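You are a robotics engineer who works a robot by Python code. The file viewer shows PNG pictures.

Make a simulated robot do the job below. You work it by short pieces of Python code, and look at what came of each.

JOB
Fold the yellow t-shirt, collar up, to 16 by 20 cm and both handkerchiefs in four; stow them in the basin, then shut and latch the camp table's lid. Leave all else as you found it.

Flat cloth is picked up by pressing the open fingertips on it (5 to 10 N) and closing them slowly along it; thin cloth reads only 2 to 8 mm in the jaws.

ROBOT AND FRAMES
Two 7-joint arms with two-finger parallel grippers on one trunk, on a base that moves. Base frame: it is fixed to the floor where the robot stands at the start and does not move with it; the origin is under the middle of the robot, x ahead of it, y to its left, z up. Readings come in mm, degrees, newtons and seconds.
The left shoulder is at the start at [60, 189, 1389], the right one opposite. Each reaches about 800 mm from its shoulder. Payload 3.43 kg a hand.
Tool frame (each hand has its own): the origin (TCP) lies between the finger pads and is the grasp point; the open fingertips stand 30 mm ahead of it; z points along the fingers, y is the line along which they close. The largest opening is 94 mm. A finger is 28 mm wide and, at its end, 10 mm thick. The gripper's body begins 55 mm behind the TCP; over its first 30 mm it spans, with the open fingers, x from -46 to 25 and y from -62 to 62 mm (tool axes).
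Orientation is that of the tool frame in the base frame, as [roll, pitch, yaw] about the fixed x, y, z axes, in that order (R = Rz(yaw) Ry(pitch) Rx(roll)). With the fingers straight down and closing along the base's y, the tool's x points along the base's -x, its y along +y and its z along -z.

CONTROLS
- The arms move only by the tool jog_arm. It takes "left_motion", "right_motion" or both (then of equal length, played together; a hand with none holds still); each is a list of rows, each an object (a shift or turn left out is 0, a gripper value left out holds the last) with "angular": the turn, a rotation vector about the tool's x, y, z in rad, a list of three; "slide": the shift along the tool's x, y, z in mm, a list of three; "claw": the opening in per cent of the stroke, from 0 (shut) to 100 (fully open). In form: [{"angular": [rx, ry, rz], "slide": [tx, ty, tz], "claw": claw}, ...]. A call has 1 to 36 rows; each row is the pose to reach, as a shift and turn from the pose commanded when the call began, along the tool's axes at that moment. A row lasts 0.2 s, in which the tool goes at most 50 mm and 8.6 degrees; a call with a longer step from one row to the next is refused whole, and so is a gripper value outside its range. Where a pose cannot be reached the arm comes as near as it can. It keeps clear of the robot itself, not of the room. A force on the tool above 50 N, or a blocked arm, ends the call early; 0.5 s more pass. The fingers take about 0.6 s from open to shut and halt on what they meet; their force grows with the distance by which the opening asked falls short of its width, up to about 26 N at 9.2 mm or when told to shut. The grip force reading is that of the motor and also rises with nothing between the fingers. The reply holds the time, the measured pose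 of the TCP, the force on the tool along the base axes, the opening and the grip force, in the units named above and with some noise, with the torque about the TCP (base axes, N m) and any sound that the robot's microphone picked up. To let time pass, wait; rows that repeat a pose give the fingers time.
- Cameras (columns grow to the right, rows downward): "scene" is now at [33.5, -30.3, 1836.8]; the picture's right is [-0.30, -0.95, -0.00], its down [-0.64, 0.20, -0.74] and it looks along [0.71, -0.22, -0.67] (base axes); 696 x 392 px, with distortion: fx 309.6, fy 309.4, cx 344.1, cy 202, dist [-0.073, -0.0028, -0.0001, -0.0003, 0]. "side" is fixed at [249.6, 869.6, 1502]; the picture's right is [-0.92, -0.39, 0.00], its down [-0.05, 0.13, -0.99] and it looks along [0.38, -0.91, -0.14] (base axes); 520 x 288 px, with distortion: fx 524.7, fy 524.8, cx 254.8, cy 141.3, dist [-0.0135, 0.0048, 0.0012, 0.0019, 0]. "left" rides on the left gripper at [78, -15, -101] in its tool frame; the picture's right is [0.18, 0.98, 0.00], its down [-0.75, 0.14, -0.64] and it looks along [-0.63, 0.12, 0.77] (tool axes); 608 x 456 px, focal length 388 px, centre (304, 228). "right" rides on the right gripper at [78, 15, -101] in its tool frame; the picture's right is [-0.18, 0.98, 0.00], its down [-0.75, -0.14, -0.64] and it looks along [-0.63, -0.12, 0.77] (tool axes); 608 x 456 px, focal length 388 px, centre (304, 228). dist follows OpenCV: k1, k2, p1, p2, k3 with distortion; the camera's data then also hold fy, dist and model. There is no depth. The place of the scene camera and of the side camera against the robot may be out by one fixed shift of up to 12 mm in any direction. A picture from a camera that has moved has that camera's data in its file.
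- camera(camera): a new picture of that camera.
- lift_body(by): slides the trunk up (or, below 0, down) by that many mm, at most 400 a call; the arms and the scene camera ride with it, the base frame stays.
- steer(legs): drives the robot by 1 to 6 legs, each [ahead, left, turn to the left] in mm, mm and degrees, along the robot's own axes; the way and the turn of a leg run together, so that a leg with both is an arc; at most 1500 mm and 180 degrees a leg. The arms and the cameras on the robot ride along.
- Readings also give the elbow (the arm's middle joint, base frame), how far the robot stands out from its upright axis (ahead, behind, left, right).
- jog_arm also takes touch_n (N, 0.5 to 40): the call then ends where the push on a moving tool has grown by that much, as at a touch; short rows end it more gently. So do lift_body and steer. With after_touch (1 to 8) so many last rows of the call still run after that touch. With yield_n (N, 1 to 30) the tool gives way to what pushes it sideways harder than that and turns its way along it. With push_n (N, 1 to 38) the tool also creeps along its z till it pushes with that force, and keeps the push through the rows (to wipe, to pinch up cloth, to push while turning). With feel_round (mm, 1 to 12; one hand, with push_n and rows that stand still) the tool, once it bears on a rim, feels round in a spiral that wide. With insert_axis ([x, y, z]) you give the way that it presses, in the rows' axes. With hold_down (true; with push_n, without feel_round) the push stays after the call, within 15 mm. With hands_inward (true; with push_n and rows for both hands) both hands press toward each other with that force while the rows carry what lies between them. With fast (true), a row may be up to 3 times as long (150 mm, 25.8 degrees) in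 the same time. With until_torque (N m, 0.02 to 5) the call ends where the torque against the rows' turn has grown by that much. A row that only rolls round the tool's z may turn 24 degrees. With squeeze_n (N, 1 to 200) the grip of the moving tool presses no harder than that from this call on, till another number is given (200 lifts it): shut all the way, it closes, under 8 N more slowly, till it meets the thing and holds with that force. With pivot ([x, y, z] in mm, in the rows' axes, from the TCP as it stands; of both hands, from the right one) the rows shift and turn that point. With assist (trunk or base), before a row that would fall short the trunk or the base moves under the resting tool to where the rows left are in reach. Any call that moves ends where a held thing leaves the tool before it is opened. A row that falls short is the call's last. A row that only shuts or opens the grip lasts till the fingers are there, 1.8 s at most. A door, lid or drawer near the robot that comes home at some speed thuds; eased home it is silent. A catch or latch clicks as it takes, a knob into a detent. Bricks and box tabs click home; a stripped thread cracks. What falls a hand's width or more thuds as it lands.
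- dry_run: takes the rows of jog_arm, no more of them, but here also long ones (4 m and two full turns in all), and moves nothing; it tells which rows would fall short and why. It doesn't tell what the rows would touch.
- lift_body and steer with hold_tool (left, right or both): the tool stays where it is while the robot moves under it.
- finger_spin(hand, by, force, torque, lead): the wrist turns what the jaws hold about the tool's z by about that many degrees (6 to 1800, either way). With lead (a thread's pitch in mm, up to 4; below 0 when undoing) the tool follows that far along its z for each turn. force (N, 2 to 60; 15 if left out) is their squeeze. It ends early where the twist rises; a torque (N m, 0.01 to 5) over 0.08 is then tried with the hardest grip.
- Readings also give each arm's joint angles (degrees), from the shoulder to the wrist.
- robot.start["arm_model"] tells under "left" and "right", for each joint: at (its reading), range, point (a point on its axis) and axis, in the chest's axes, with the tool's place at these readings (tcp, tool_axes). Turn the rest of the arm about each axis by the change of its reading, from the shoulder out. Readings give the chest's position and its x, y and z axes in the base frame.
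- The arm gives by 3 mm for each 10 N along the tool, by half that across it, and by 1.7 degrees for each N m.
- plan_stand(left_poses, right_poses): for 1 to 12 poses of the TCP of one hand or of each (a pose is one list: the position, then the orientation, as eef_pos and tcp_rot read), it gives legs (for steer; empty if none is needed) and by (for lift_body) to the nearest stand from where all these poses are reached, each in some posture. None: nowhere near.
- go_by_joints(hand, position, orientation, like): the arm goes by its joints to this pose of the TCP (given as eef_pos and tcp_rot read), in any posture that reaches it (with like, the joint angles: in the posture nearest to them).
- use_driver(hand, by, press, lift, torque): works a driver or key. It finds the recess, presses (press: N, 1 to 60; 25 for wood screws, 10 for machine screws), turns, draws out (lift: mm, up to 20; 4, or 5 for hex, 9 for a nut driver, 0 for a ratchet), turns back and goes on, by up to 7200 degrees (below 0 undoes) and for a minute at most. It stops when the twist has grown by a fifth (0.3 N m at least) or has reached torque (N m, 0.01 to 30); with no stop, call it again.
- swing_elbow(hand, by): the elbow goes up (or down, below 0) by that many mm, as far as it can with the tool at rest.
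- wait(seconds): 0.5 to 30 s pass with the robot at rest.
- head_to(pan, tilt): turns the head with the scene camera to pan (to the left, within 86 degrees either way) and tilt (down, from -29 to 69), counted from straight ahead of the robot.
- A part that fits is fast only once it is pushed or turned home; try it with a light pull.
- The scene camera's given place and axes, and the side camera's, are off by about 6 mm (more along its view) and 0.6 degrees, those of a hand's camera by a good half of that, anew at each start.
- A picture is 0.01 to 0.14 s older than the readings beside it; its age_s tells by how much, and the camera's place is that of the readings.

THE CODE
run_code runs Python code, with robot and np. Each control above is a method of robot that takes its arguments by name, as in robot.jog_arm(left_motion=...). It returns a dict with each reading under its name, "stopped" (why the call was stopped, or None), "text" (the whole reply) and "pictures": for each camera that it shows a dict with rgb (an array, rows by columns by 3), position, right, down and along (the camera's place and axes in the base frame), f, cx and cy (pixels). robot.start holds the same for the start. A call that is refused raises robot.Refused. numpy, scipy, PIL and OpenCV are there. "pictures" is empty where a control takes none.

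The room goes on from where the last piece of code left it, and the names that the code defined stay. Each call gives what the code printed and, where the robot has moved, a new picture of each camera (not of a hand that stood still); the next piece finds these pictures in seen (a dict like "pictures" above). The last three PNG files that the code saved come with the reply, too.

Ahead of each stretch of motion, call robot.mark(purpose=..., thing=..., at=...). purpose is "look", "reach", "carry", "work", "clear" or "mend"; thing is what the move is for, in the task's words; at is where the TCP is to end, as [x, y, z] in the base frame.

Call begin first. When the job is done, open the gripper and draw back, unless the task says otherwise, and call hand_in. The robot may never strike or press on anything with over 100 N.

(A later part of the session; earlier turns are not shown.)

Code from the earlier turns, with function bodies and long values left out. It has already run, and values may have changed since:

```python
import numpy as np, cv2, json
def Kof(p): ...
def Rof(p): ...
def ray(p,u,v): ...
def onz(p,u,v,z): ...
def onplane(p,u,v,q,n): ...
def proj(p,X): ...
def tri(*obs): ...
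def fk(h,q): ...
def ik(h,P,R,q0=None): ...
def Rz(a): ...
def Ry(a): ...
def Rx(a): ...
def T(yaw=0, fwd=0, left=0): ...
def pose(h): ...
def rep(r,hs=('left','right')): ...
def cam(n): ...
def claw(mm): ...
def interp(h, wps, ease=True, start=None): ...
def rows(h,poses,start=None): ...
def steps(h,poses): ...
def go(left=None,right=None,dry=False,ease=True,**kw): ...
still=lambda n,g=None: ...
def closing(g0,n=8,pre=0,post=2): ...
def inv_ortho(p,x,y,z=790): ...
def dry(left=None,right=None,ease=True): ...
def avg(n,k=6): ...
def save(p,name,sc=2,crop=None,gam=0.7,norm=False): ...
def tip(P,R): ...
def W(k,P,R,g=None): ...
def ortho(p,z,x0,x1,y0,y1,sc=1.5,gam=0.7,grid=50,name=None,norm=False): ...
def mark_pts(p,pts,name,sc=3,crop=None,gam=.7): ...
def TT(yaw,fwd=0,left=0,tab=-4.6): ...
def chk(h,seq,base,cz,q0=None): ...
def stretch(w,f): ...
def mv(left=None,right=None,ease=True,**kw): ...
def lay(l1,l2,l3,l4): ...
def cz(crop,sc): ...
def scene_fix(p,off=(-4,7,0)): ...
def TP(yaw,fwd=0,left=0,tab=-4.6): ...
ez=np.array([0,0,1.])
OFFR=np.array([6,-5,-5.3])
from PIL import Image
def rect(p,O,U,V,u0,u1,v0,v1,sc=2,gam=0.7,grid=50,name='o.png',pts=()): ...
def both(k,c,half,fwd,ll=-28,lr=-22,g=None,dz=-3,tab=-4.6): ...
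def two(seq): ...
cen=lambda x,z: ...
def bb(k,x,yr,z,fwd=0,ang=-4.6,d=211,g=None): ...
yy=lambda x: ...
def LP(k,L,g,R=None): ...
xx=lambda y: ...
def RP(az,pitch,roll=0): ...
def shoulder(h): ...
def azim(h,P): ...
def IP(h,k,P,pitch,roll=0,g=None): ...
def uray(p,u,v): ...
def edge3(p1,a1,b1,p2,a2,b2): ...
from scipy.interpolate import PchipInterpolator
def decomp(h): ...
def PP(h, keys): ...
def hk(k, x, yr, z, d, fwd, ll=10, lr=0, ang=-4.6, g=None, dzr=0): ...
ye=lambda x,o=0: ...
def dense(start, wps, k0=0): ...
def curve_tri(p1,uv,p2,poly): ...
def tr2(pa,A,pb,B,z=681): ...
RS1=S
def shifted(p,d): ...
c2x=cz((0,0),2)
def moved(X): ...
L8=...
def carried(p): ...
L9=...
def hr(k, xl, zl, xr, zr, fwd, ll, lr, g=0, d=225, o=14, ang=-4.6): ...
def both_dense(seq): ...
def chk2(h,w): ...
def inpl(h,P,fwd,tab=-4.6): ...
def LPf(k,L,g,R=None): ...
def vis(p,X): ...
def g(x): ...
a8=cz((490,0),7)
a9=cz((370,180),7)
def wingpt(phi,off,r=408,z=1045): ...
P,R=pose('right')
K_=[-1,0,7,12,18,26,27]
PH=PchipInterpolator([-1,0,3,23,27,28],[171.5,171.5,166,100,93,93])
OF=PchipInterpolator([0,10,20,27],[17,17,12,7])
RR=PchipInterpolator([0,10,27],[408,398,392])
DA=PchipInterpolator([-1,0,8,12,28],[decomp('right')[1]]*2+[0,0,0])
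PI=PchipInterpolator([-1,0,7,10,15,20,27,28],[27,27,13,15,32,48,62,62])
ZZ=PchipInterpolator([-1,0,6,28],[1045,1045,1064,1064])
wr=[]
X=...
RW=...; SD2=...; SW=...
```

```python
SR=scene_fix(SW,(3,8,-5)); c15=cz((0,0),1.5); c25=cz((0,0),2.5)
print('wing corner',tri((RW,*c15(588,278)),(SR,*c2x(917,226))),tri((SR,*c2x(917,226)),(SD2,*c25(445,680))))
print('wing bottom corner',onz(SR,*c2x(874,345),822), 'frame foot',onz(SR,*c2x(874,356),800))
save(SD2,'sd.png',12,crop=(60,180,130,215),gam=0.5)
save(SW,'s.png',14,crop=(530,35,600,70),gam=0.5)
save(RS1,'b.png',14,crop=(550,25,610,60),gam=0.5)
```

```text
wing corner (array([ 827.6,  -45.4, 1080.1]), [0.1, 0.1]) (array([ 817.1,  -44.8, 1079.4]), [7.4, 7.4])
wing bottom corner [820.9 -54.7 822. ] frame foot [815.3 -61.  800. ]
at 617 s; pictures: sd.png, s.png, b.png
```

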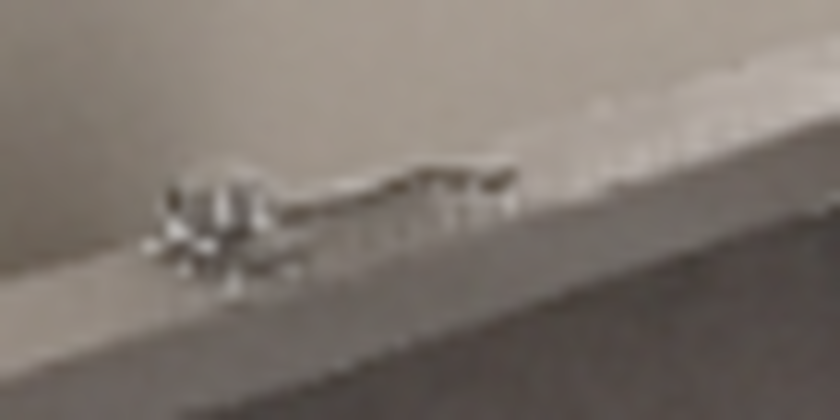

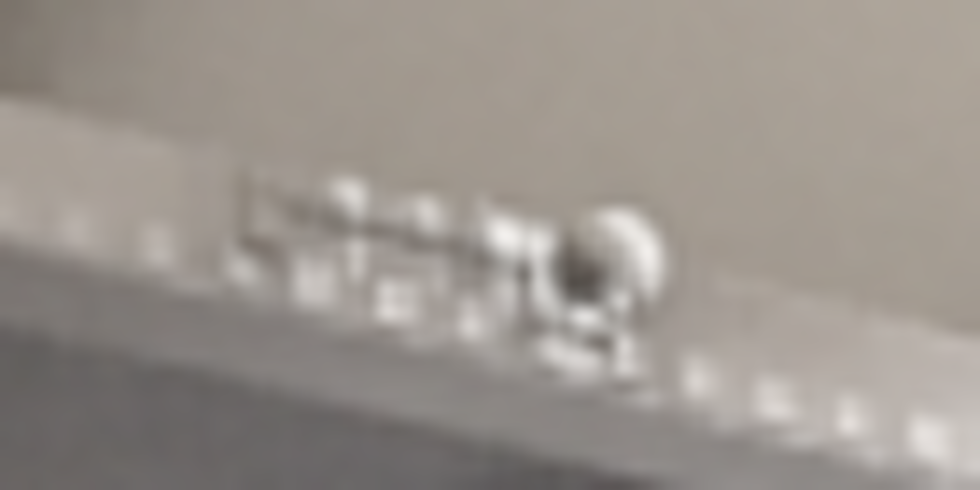

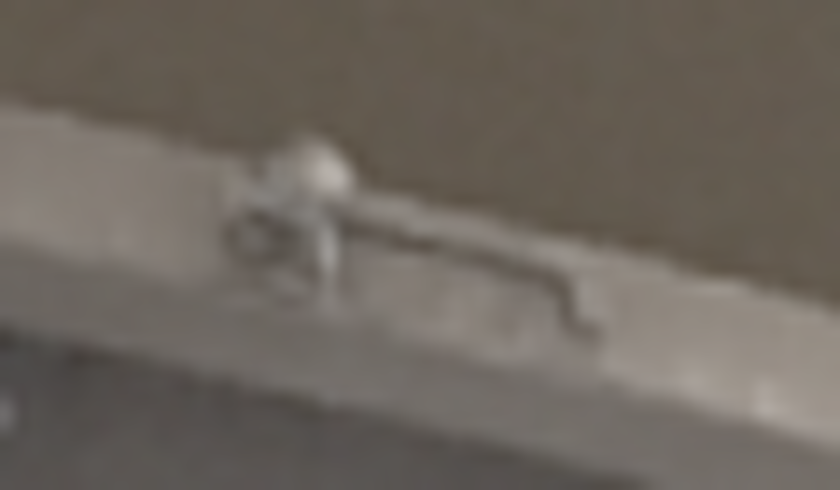

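```python
for cz_ in (1240,1300,1360):
    for bx in (148,100):
        out=[]
        for pit in (25,35,45):
            Rr_=RP(0,pit,-90); q0=[0,20,30,70,0,20,-90]
            out.append(chk('right',[(tip([842,110,1256],Rr_),Rr_)],(bx,300),cz_,q0)[0])
        o2=[]
        for pit in (35,50,65):
            Rl_=RP(0,pit,0); o2.append(chk('left',[(tip([790,488,825],Rl_),Rl_)],(bx,300),cz_,[0,60,40,60,0,-30,0])[0])
        print(cz_,bx,out,o2)
```

```text
1240 148 [(14, 3, 55, 0, -90), (0, 0, 46, 0, -90), (0, 0, 27, 0, -91)] [(0, 0, -9, 1, -1), (0, 0, -32, 0, 0), (0, 0, -53, 0, 0)]
1240 100 [(31, 7, 55, 0, -90), (3, 1, 55, 0, -90), (0, 0, 35, 0, -90)] [(0, 0, 2, -3, 3), (0, 0, -23, 0, 0), (0, 0, -43, 0, 0)]
1300 148 [(0, 0, 55, 0, -90), (0, 0, 36, 0, -90), (0, 0, 18, 1, -91)] [(0, 0, -9, 1, -1), (0, 0, -32, 0, 0), (0, 0, -50, 0, 0)]
1300 100 [(17, 4, 55, 0, -90), (0, 0, 46, 0, -90), (0, 0, 25, 0, -91)] [(0, 0, 4, -2, 2), (0, 0, -21, 0, 0), (0, 0, -40, 0, 0)]
1360 148 [(0, 0, 47, 0, -90), (0, 0, 27, 0, -90), (0, 0, 10, 1, -91)] [(0, 0, -5, 1, -1), (0, 0, -28, 0, 0), (0, 0, -44, 0, 0)]
1360 100 [(6, 1, 55, 0, -90), (0, 0, 37, 0, -90), (0, 0, 17, 1, -91)] [(9, 0, 13, -1, 1), (0, 0, -11, 1, -1), (9, 0, -28, 0, 0)]
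at 617 s; pictures: none, as the robot has not moved
```

```python
robot.mark(purpose='reach',thing="camp table's lid",at=[745,110,1345])
r=rep(robot.steer(legs=[[-4,246,-0.8]]))
fr,dar,pr_,ror=decomp('right'); print(decomp('left'),decomp('right'))
wr=PP('right',[(5,[735,140,1100],0,58,-15,15),(14,[725,118,1260],0,48,-62,50),(22,[765,110,1325],0,40,-90,72)])
wl=PP('left',[(10,[620,480,930],0,18,10,40),(22,[705,440,888],0,40,-20,60)])
print(chk2('left',wl)[::3]); print(chk2('right',wr)[::3])
if dry(wl,wr,False):
    go(wl,wr,ease=False)
    LS=avg('left',6); RS=avg('right',3); SS=avg('scene',4)
    save(LS,'a.png',2.4,gam=0.55); save(RS,'b.png',2,gam=0.55)
```

```text
t 619.1 stopped None base [141.3, 303.4, -0.2] chestz 1242.2
  left [523.8, 521.1, 989.6] [176.9, 2.7, 133.5] F [0.1, 0.7, -0.2] gap 22.6 0.0 q [5.9, 15.1, 44.7, 104.0, 0.7, 12.0, -52.9]
  right [754.2, 150.3, 1077.7] [-178.9, 61.9, -175.2] F [0.3, -0.4, -0.2] gap 0.0 10.7 q [-4.3, 28.1, 39.3, 90.1, 0.5, -39.4, -0.7]
  >> stops so far: 1, the hardest at 53 N
(array([525.9, 521.2, 959.7]), np.float64(0.0), np.float64(4.10463385151767), np.float64(51.861773172068276)) (array([ 780.6,  151.9, 1063.6]), np.float64(-0.24821472380772835), np.float64(61.905637788868134), np.float64(-0.5872886513237058))
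[(0, 0, 12, 0, -50), (0, 0, 10, -1, -39), (0, 0, 5, -1, -22), (0, 0, 2, -5, -5), (0, 0, -5, 2, -1), (0, 0, -14, 1, 9), (0, 0, -21, 1, 17), (0, 0, -24, 0, 20)]
[(0, 0, -39, 0, -2), (0, 0, -36, 0, -11), (0, 0, -27, -1, -23), (0, 0, -11, -1, -40), (0, 0, 4, 3, -61), (0, 0, 18, 1, -72), (0, 0, 31, 0, -85), (0, 0, 38, 0, -90)]
t 624.6 stopped None base [141.3, 303.3, -0.2] chestz 1241.2
  left [685.4, 440.7, 911.4] [-164.1, 37.2, -160.5] F [0.0, 0.9, -0.1] gap 59.5 0.0 q [-5.5, 23.8, 87.8, 41.9, -0.2, -13.6, 20.0]
  right [745.8, 108.6, 1347.3] [-139.9, 0.0, -90.2] F [0.8, 0.0, 0.3] gap 71.9 0.0 q [0.1, 18.9, 0.8, 82.8, 0.1, 37.4, -90.1]
  >> left joints allow a turn about the tool's z of: [190.0, -150.0]
  >> right joints allow a turn about the tool's z of: [260.0, -80.0]
  >> stops so far: 1, the hardest at 53 N
at 625 s; pictures: scene, right, left, side, a.png, b.png
```

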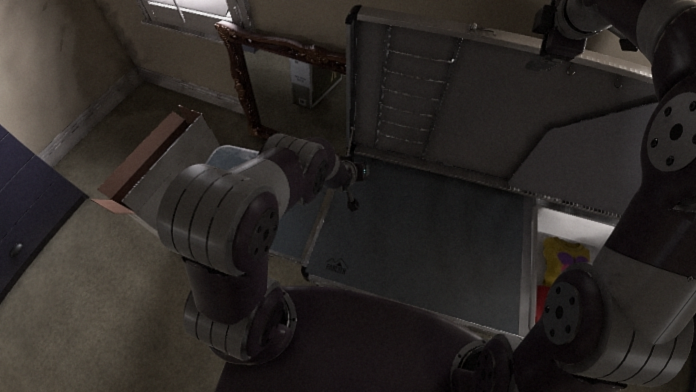

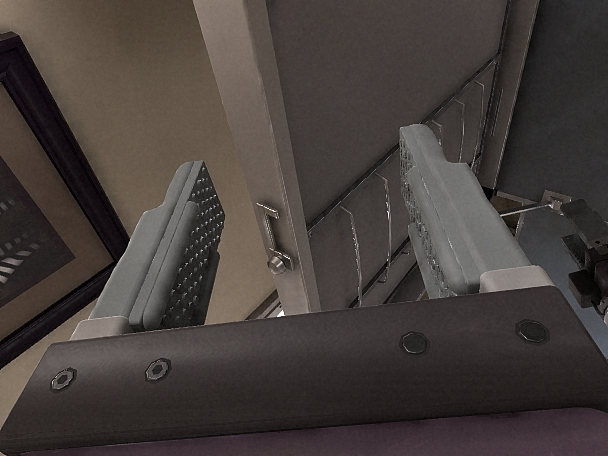

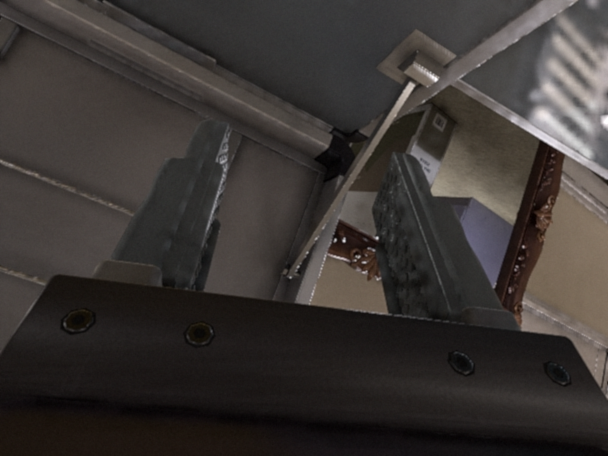

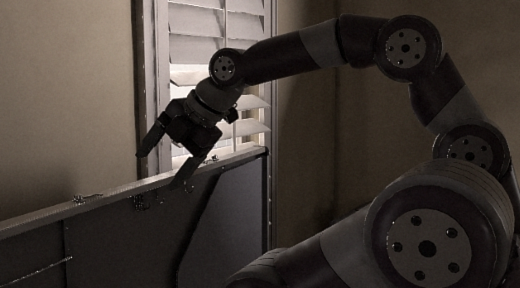

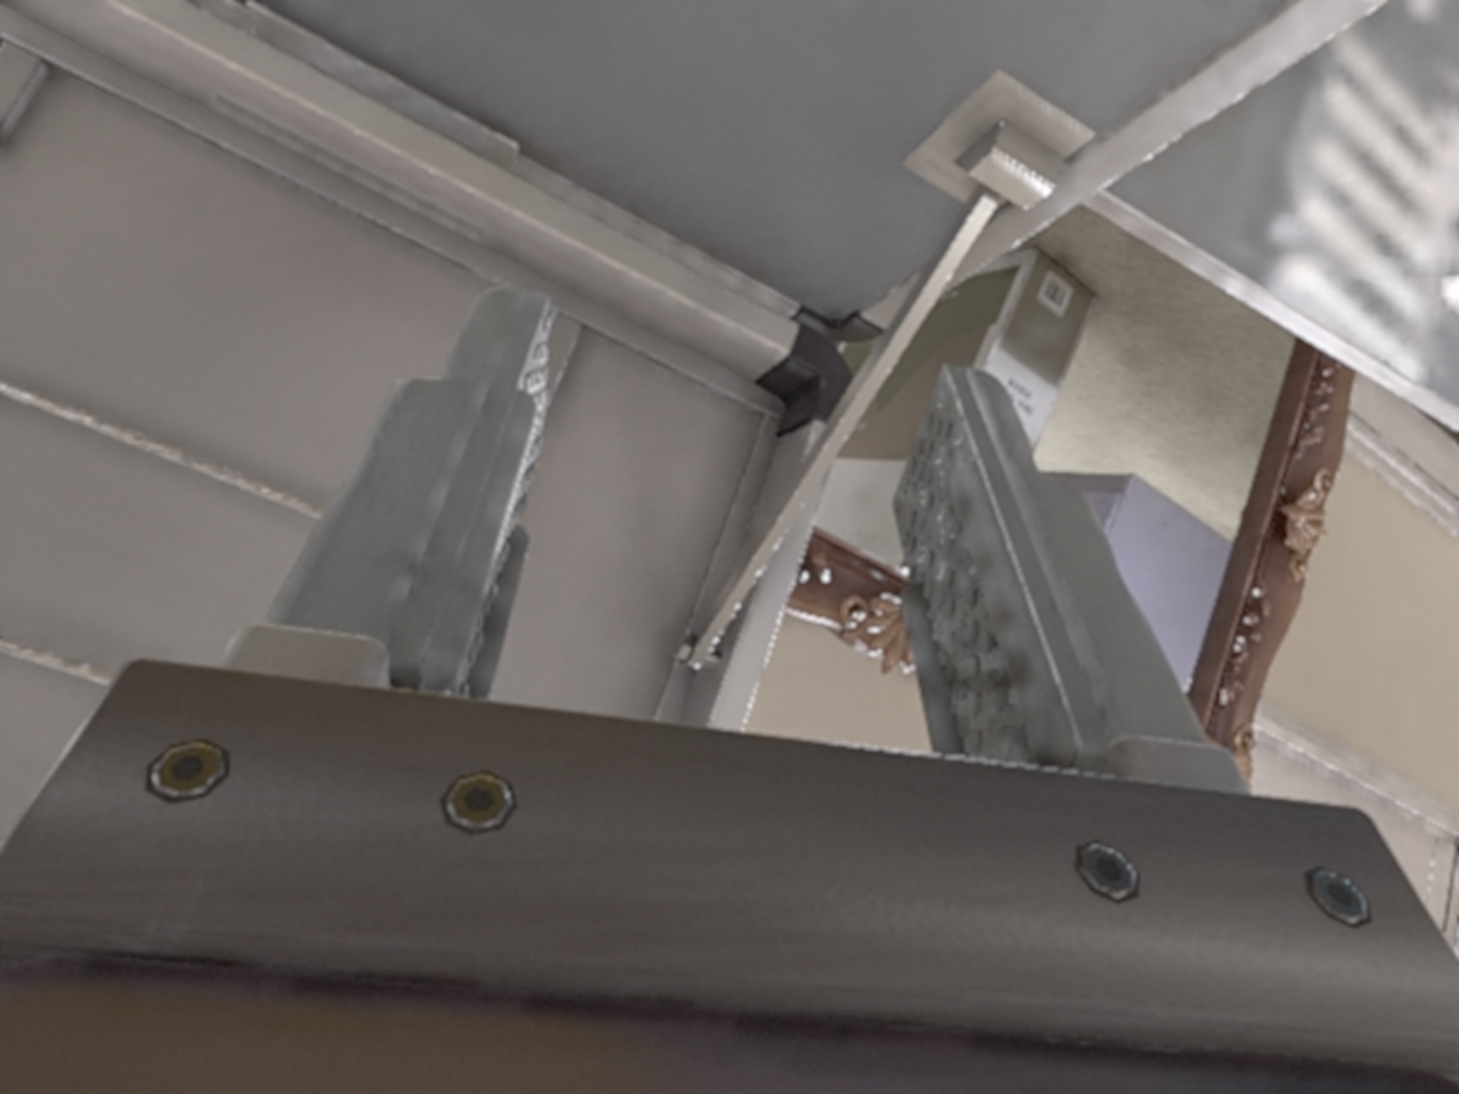

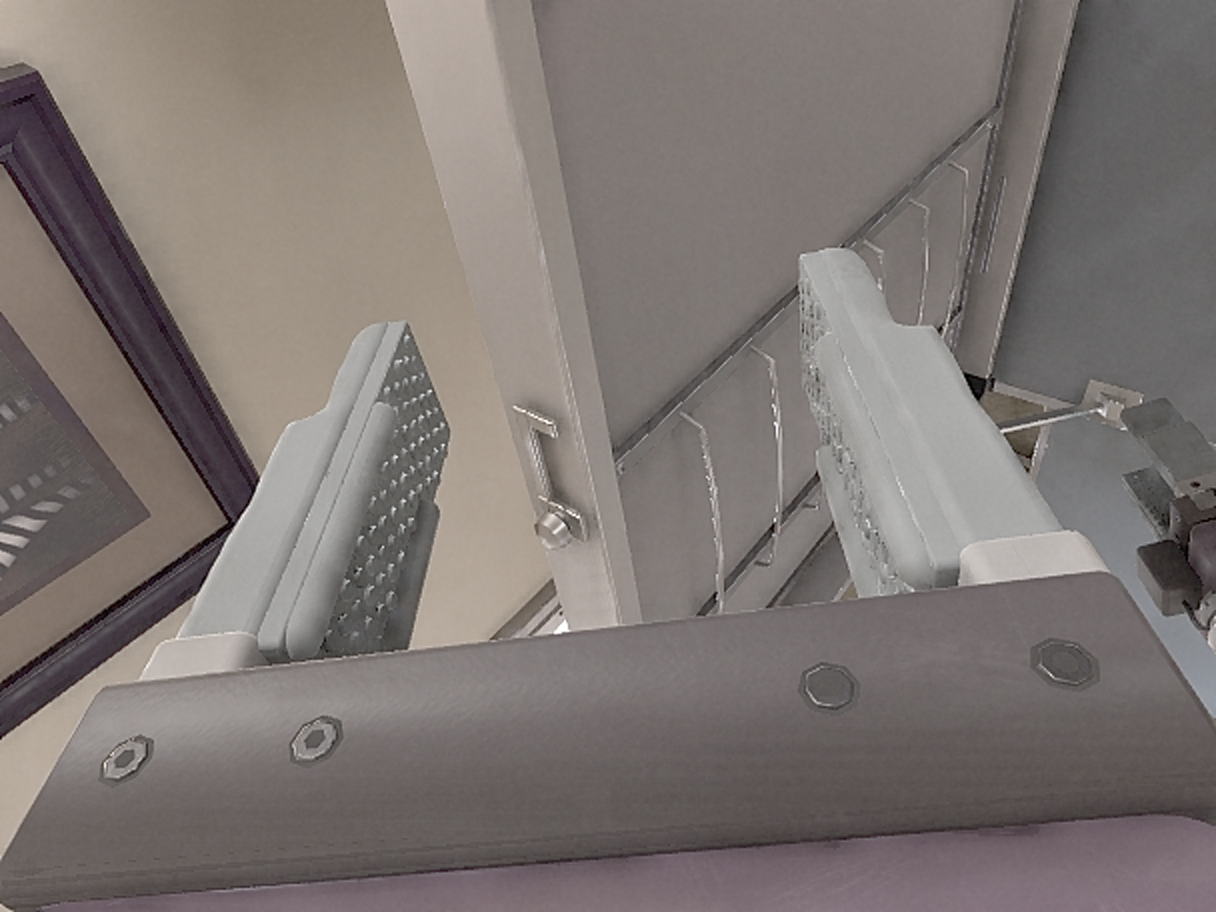

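```python
LS=avg('left',12); RS=avg('right',8)
save(LS,'a.png',12,crop=(365,20,465,115),gam=0.6)
save(LS,'c.png',12,crop=(270,220,340,300),gam=0.5)
im1=np.array(Image.open('a.png'))
save(RS,'b.png',12,crop=(490,175,590,235),gam=0.6)
```

```text
at 625 s; pictures: a.png, c.png, b.png
```

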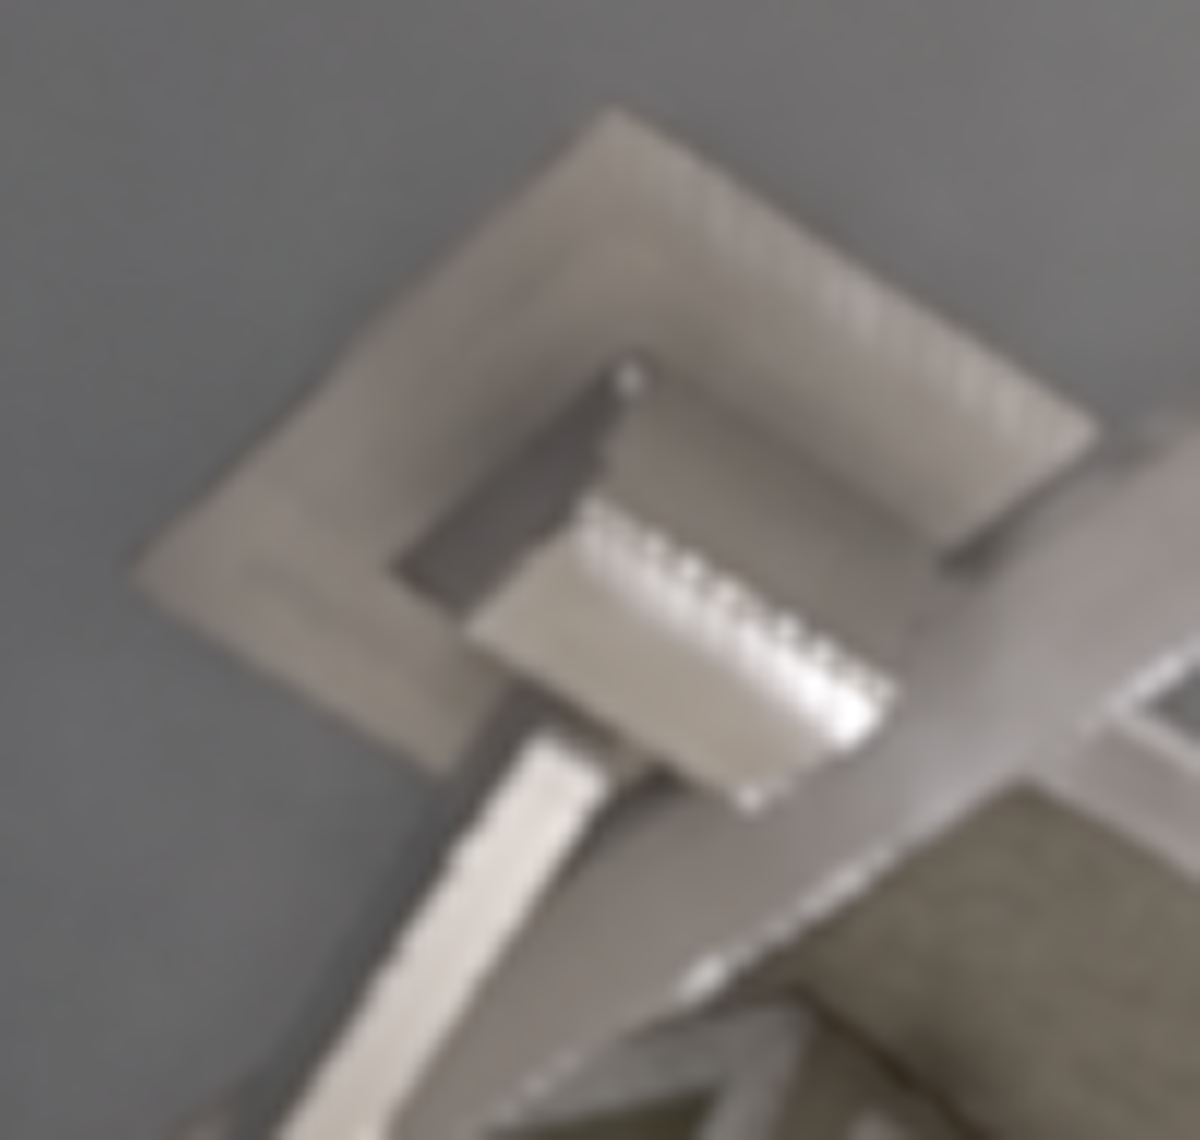

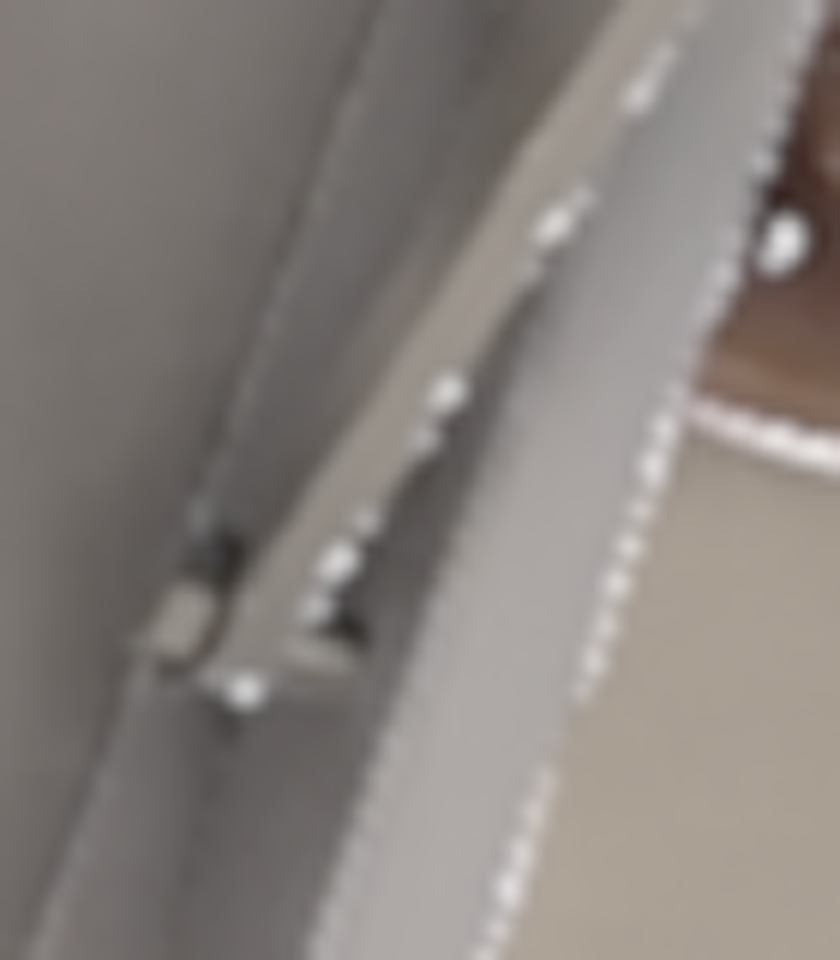

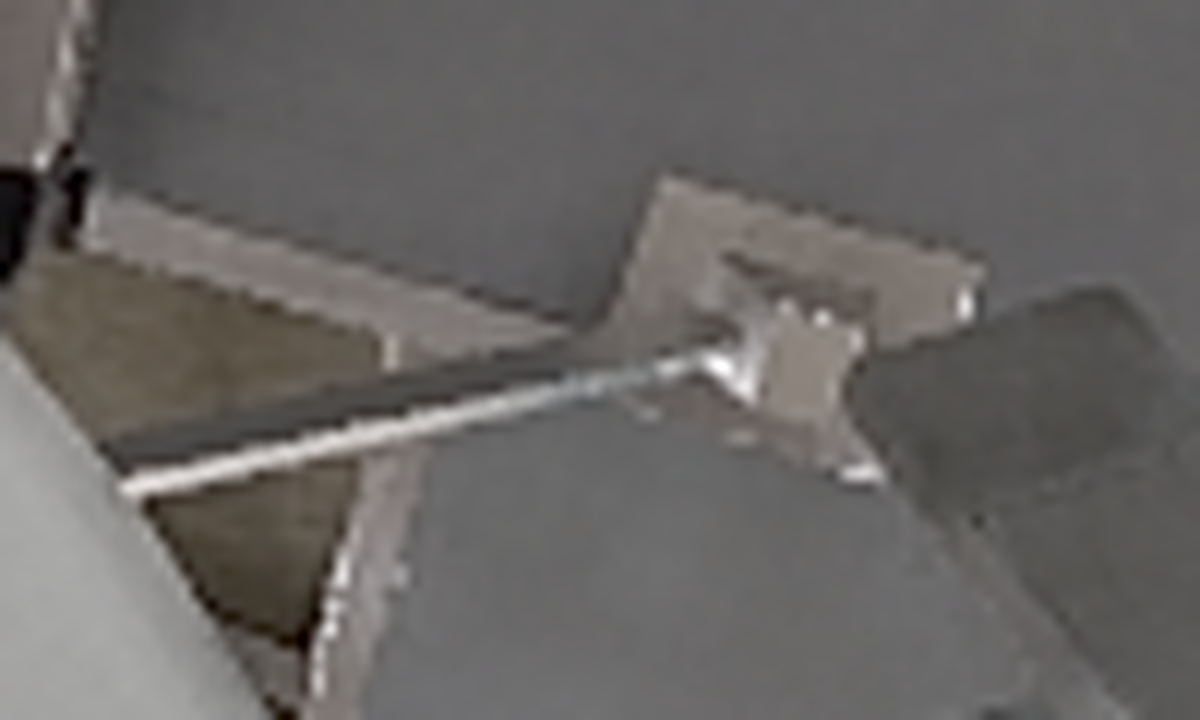

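```python
save(RS,'b.png',12,crop=(235,190,315,285),gam=0.7)
```

```text
at 625 s; pictures: b.png
```

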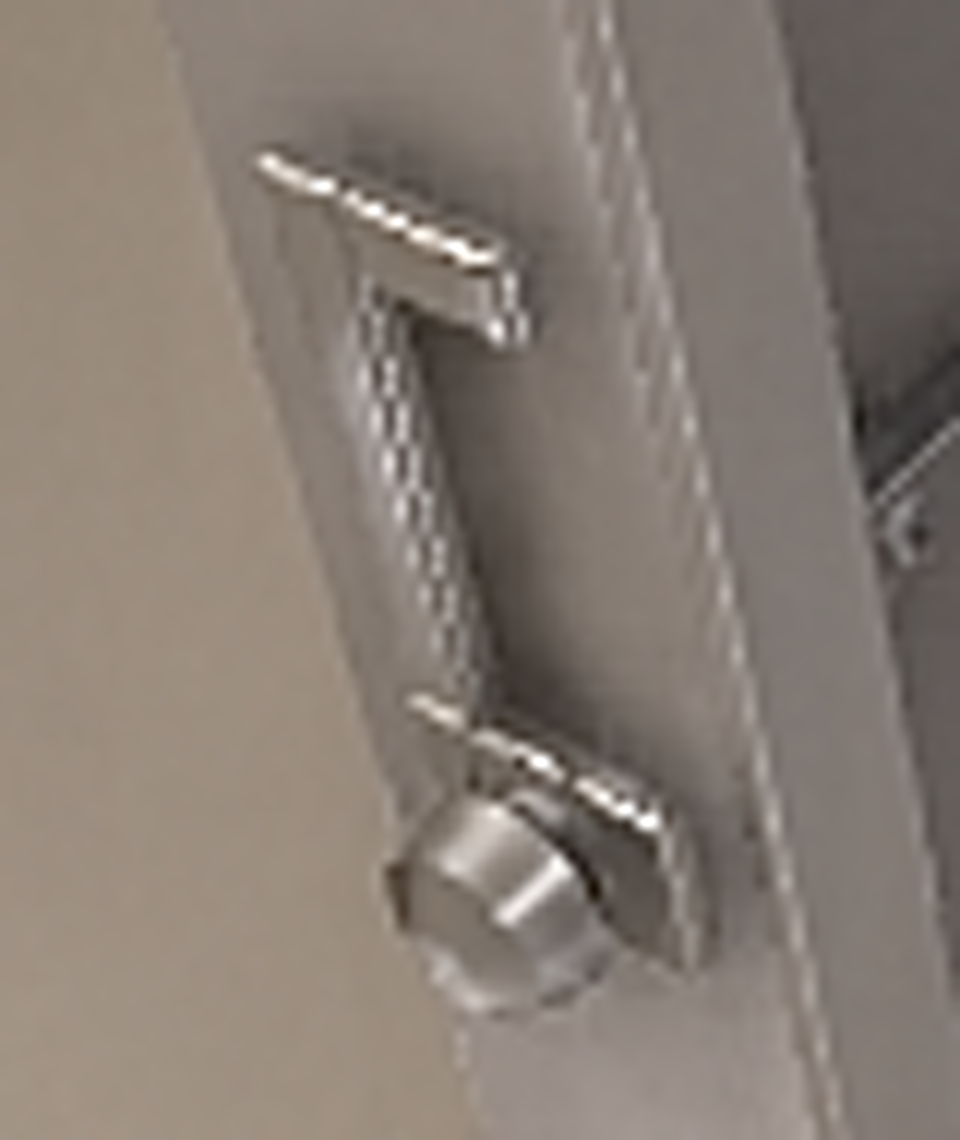

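```python
print(RS['position'],LS['position'])
for z in (1280,1290):
    print(z,'back',[onz(RS,*c2x(*a),z) for a in [(387,0),(450,230),(565,622)]],'front',[onz(RS,*c2x(*a),z) for a in [(487,0),(540,270),(615,622)]])
SSR=scene_fix(SS,(3,8,-5))
SD3=avg('side',4)
kb=cz((235,190),12)
print('knob',tri((RS,*kb(455,935)),(SD3,78,196.5)))
f12=cz((365,20),12); t12=cz((270,220),12); r12=cz((490,175),12)
print('plate',[onz(LS,*f12(*a),793) for a in [(612,105),(1105,430),(130,575)]])
print('block foot',[onz(LS,*f12(*a),794) for a in [(628,370),(385,575),(945,560)]])
pb=onz(LS,*f12(385,575),794); 
o=np.array(LS['position']); d=uray(LS,*f12(468,632)); t=np.linalg.lstsq(d[:2,None],(pb-o)[:2],rcond=None)[0][0]; print('block top',o+t*d)
print('pivot',tri((LS,*t12(255,635)),(L8,*a8(748,990)),(L9,*a9(785,735))))
print('bar low',tri((LS,*f12(570,757)),(shifted(RS,-OFFR),*r12(705,355))))
for a in [(570,757),(340,1130)]:
    print([np.round(o+(yy-o[1])/uray(LS,*f12(*a))[1]*uray(LS,*f12(*a))) for yy in (478,484,490)])
print([np.round(o+(yy-o[1])/uray(LS,*t12(255,635))[1]*uray(LS,*t12(255,635))) for yy in (472,478,484,490)])
```

```text
[ 669.2   30.8 1415. ] [565.2 412.9 944.4]
1280 back [array([ 865.7,   57.6, 1280. ]), array([ 872.3,  122. , 1280. ]), array([ 887.4,  333.2, 1280. ])] front [array([ 827.1,   59. , 1280. ]), array([ 834.1,  129.2, 1280. ]), array([ 847.8,  305.8, 1280. ])]
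1290 back [array([ 851.1,   55.6, 1290. ]), array([ 857.2,  115.3, 1290. ]), array([ 871.3,  310.8, 1290. ])] front [array([ 815.4,   56.9, 1290. ]), array([ 821.9,  121.9, 1290. ]), array([ 834.5,  285.4, 1290. ])]
knob (array([ 836.1,  220.3, 1300.8]), [5.5, 5.5])
plate [array([715.1, 469.4, 793. ]), array([716.5, 495.5, 793. ]), array([753.4, 467.6, 793. ])]
block foot [array([725.7, 477.8, 794. ]), array([743.7, 476.6, 794. ]), array([726. , 494.9, 794. ])]
block top [742.1 480.8 795.9]
pivot (array([844.1, 481.5, 910.7]), [1.9, 3.1, 3.6])
bar low (array([748.1, 493.6, 797.9]), [5.0, 5.0])
[array([720., 478., 818.]), array([734., 484., 806.]), array([748., 490., 794.])]
[array([731., 478., 830.]), array([747., 484., 819.]), array([762., 490., 809.])]
[array([799., 472., 917.]), array([823., 478., 914.]), array([846., 484., 911.]), array([870., 490., 908.])]
at 625 s; pictures: none, as the robot has not moved
```

```python
save(LS,'a.png',7,crop=(275,70,430,290),gam=0.6)
save(L8,'b.png',10,crop=(545,20,608,155),gam=0.8)
Lm=LS
rect(L8,np.array([750,487,797.]),Rz(-3.3)@np.array([1.,0,0]),-ez,-50,130,-150,30,sc=6,name='o.png',gam=0.8,grid=25)
```

```text
at 625 s; pictures: a.png, b.png, o.png
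```

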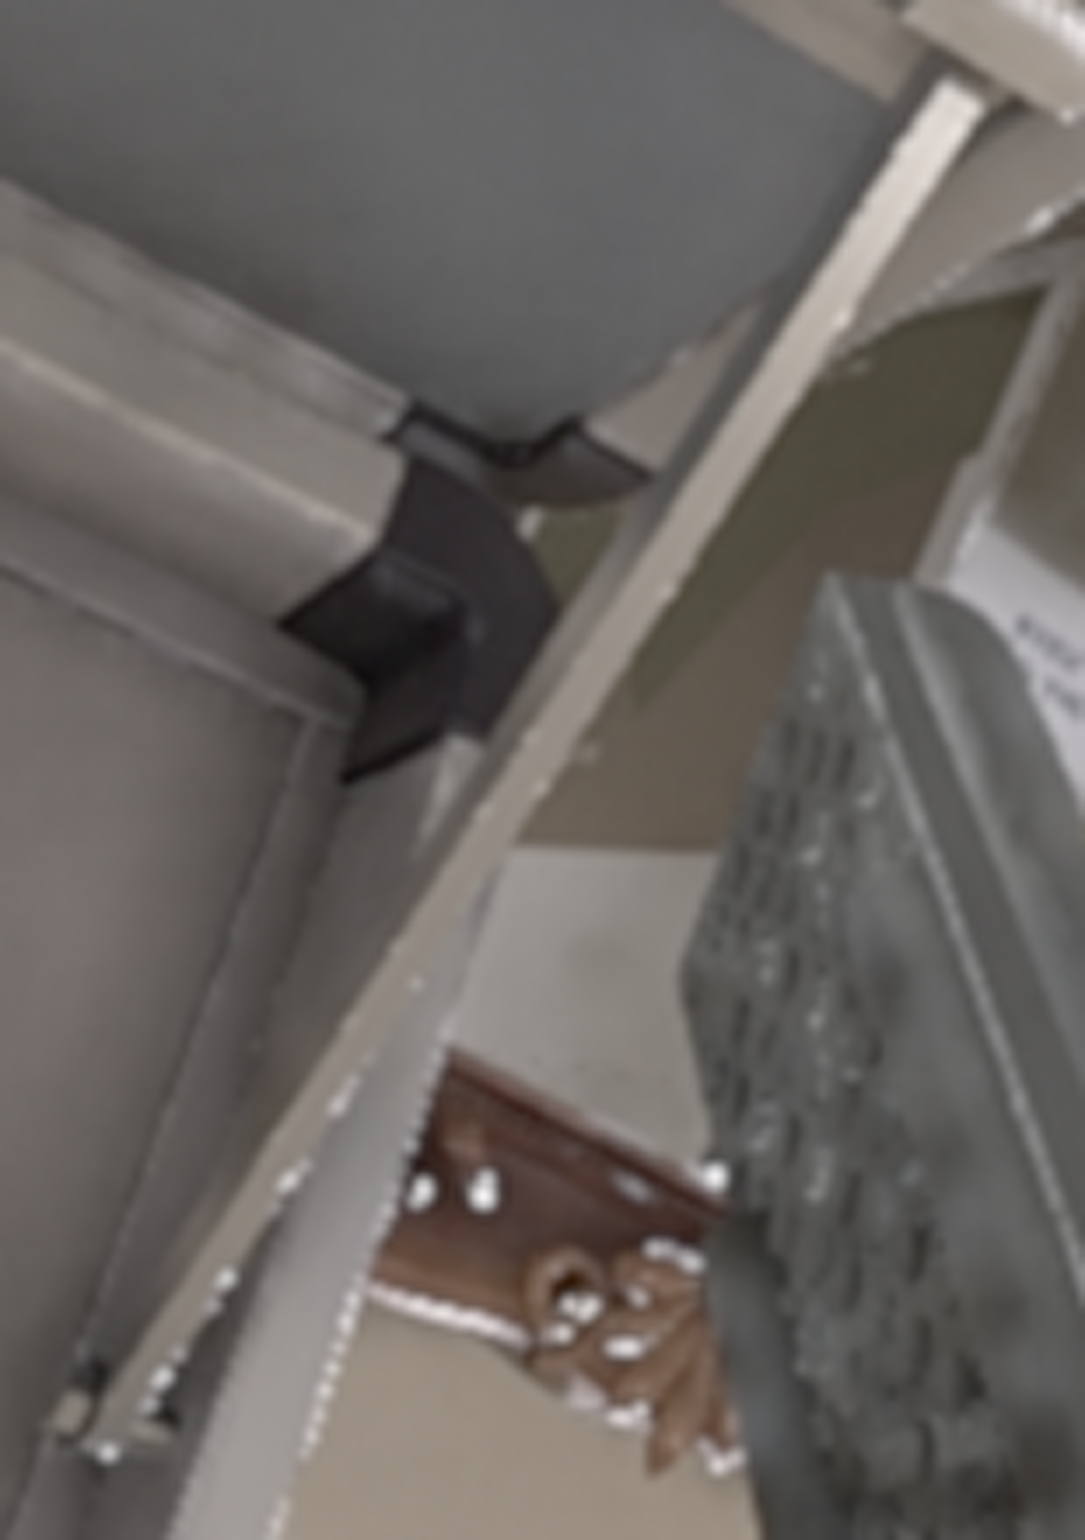

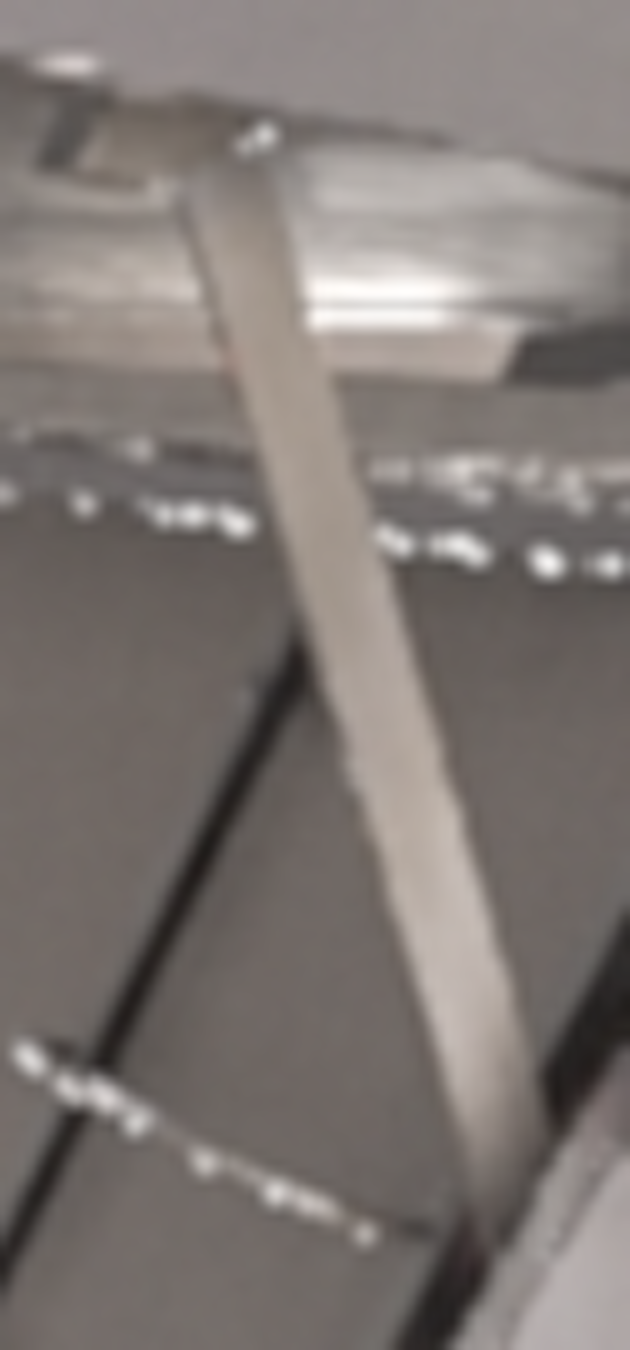

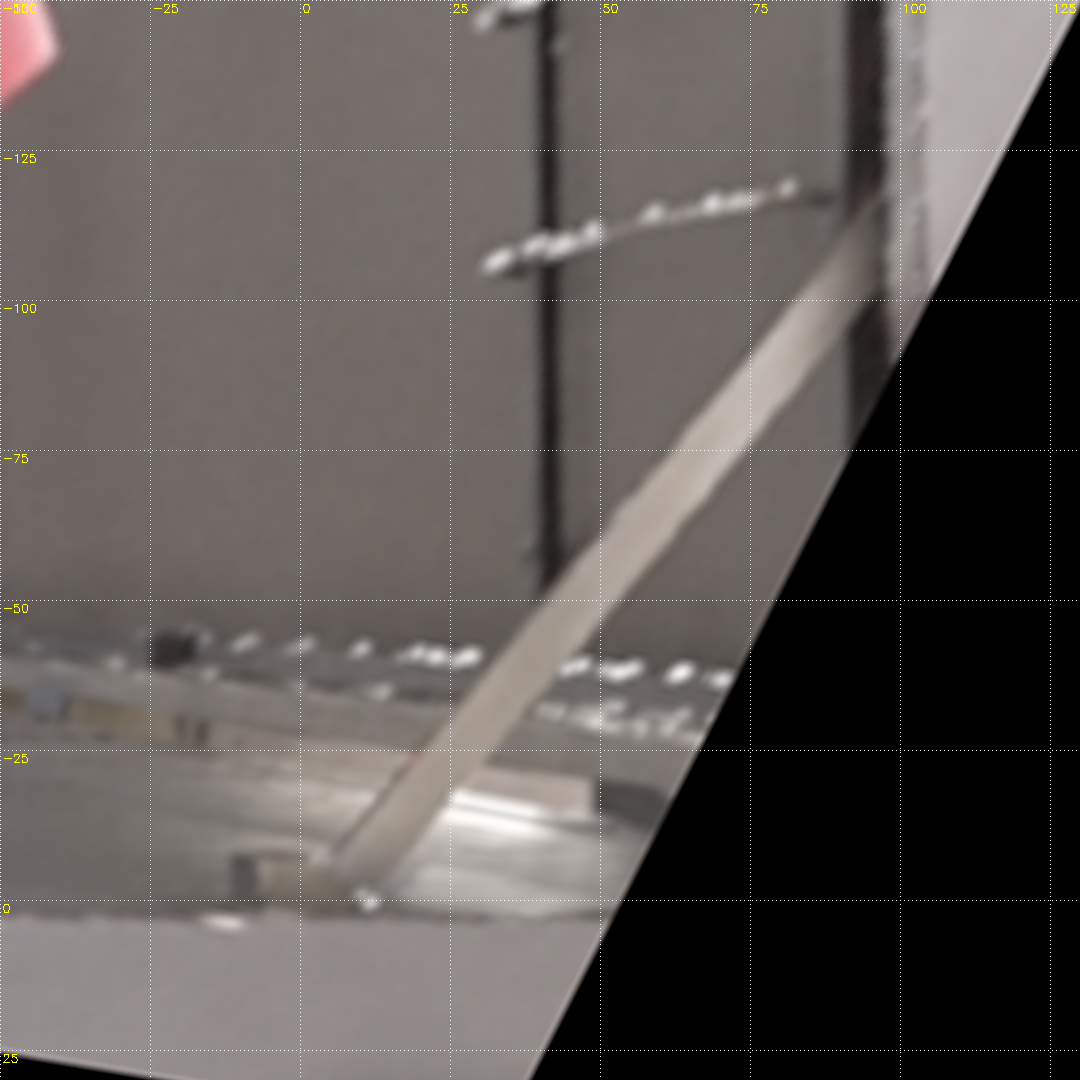

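```python
TAB=-3.3; eX=Rz(TAB)@np.array([1.,0,0]); eY=Rz(TAB)@np.array([0,1.,0]); eZ=np.array([0,0,1.])
A0=np.array([827,110,1285.]); Rf=RP(TAB,40,-90); ax=Rf[:,2]; cl=np.cos(np.radians(40))*eX+np.sin(np.radians(40))*eZ
P,R=pose('right'); f=P+30*R[:,2]
wr=dense((f,R,72),[(6,A0-25*ax+10*cl,Rf,70),(14,A0+46*ax+10*cl,Rf,64)])
Pl,Rl=pose('left'); fl=Pl+30*Rl[:,2]; Rb=RP(TAB,48,0); G=np.array([779,488,831.])
wl=dense((fl,Rl,60),[(8,G-42*Rb[:,2],Rb,38),(14,G-12*Rb[:,2],Rb,34)])
if dry(wl,wr,False):
    robot.mark(purpose='reach',thing="camp table's lid and its prop",at=list(wr[-1][1]))
    go(wl,wr,ease=False)
    LS2=avg('left',6); RS2=avg('right',4)
    save(LS2,'a.png',2,gam=0.55); save(RS2,'b.png',2,gam=0.6)
```

```text
t 627.9 stopped None base [141.3, 303.3, -0.2] chestz 1241.1
  left [748.4, 489.9, 859.0] [179.9, 47.8, 176.9] F [0.1, 0.8, -0.1] gap 34.4 0.0 q [1.5, 51.4, 72.4, 29.1, -8.9, -21.0, 5.3]
  right [845.1, 109.4, 1278.9] [-140.1, 0.3, -93.6] F [0.7, -0.1, 0.3] gap 62.9 0.0 q [-0.8, 41.6, -0.7, 60.6, -3.9, 38.6, -83.5]
  >> left joints allow a turn about the tool's z of: [190.0, -170.0]
  >> right joints allow a turn about the tool's z of: [250.0, -90.0]
  >> stops so far: 1, the hardest at 53 N
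at 628 s; pictures: scene, right, left, side, a.png, b.png
```

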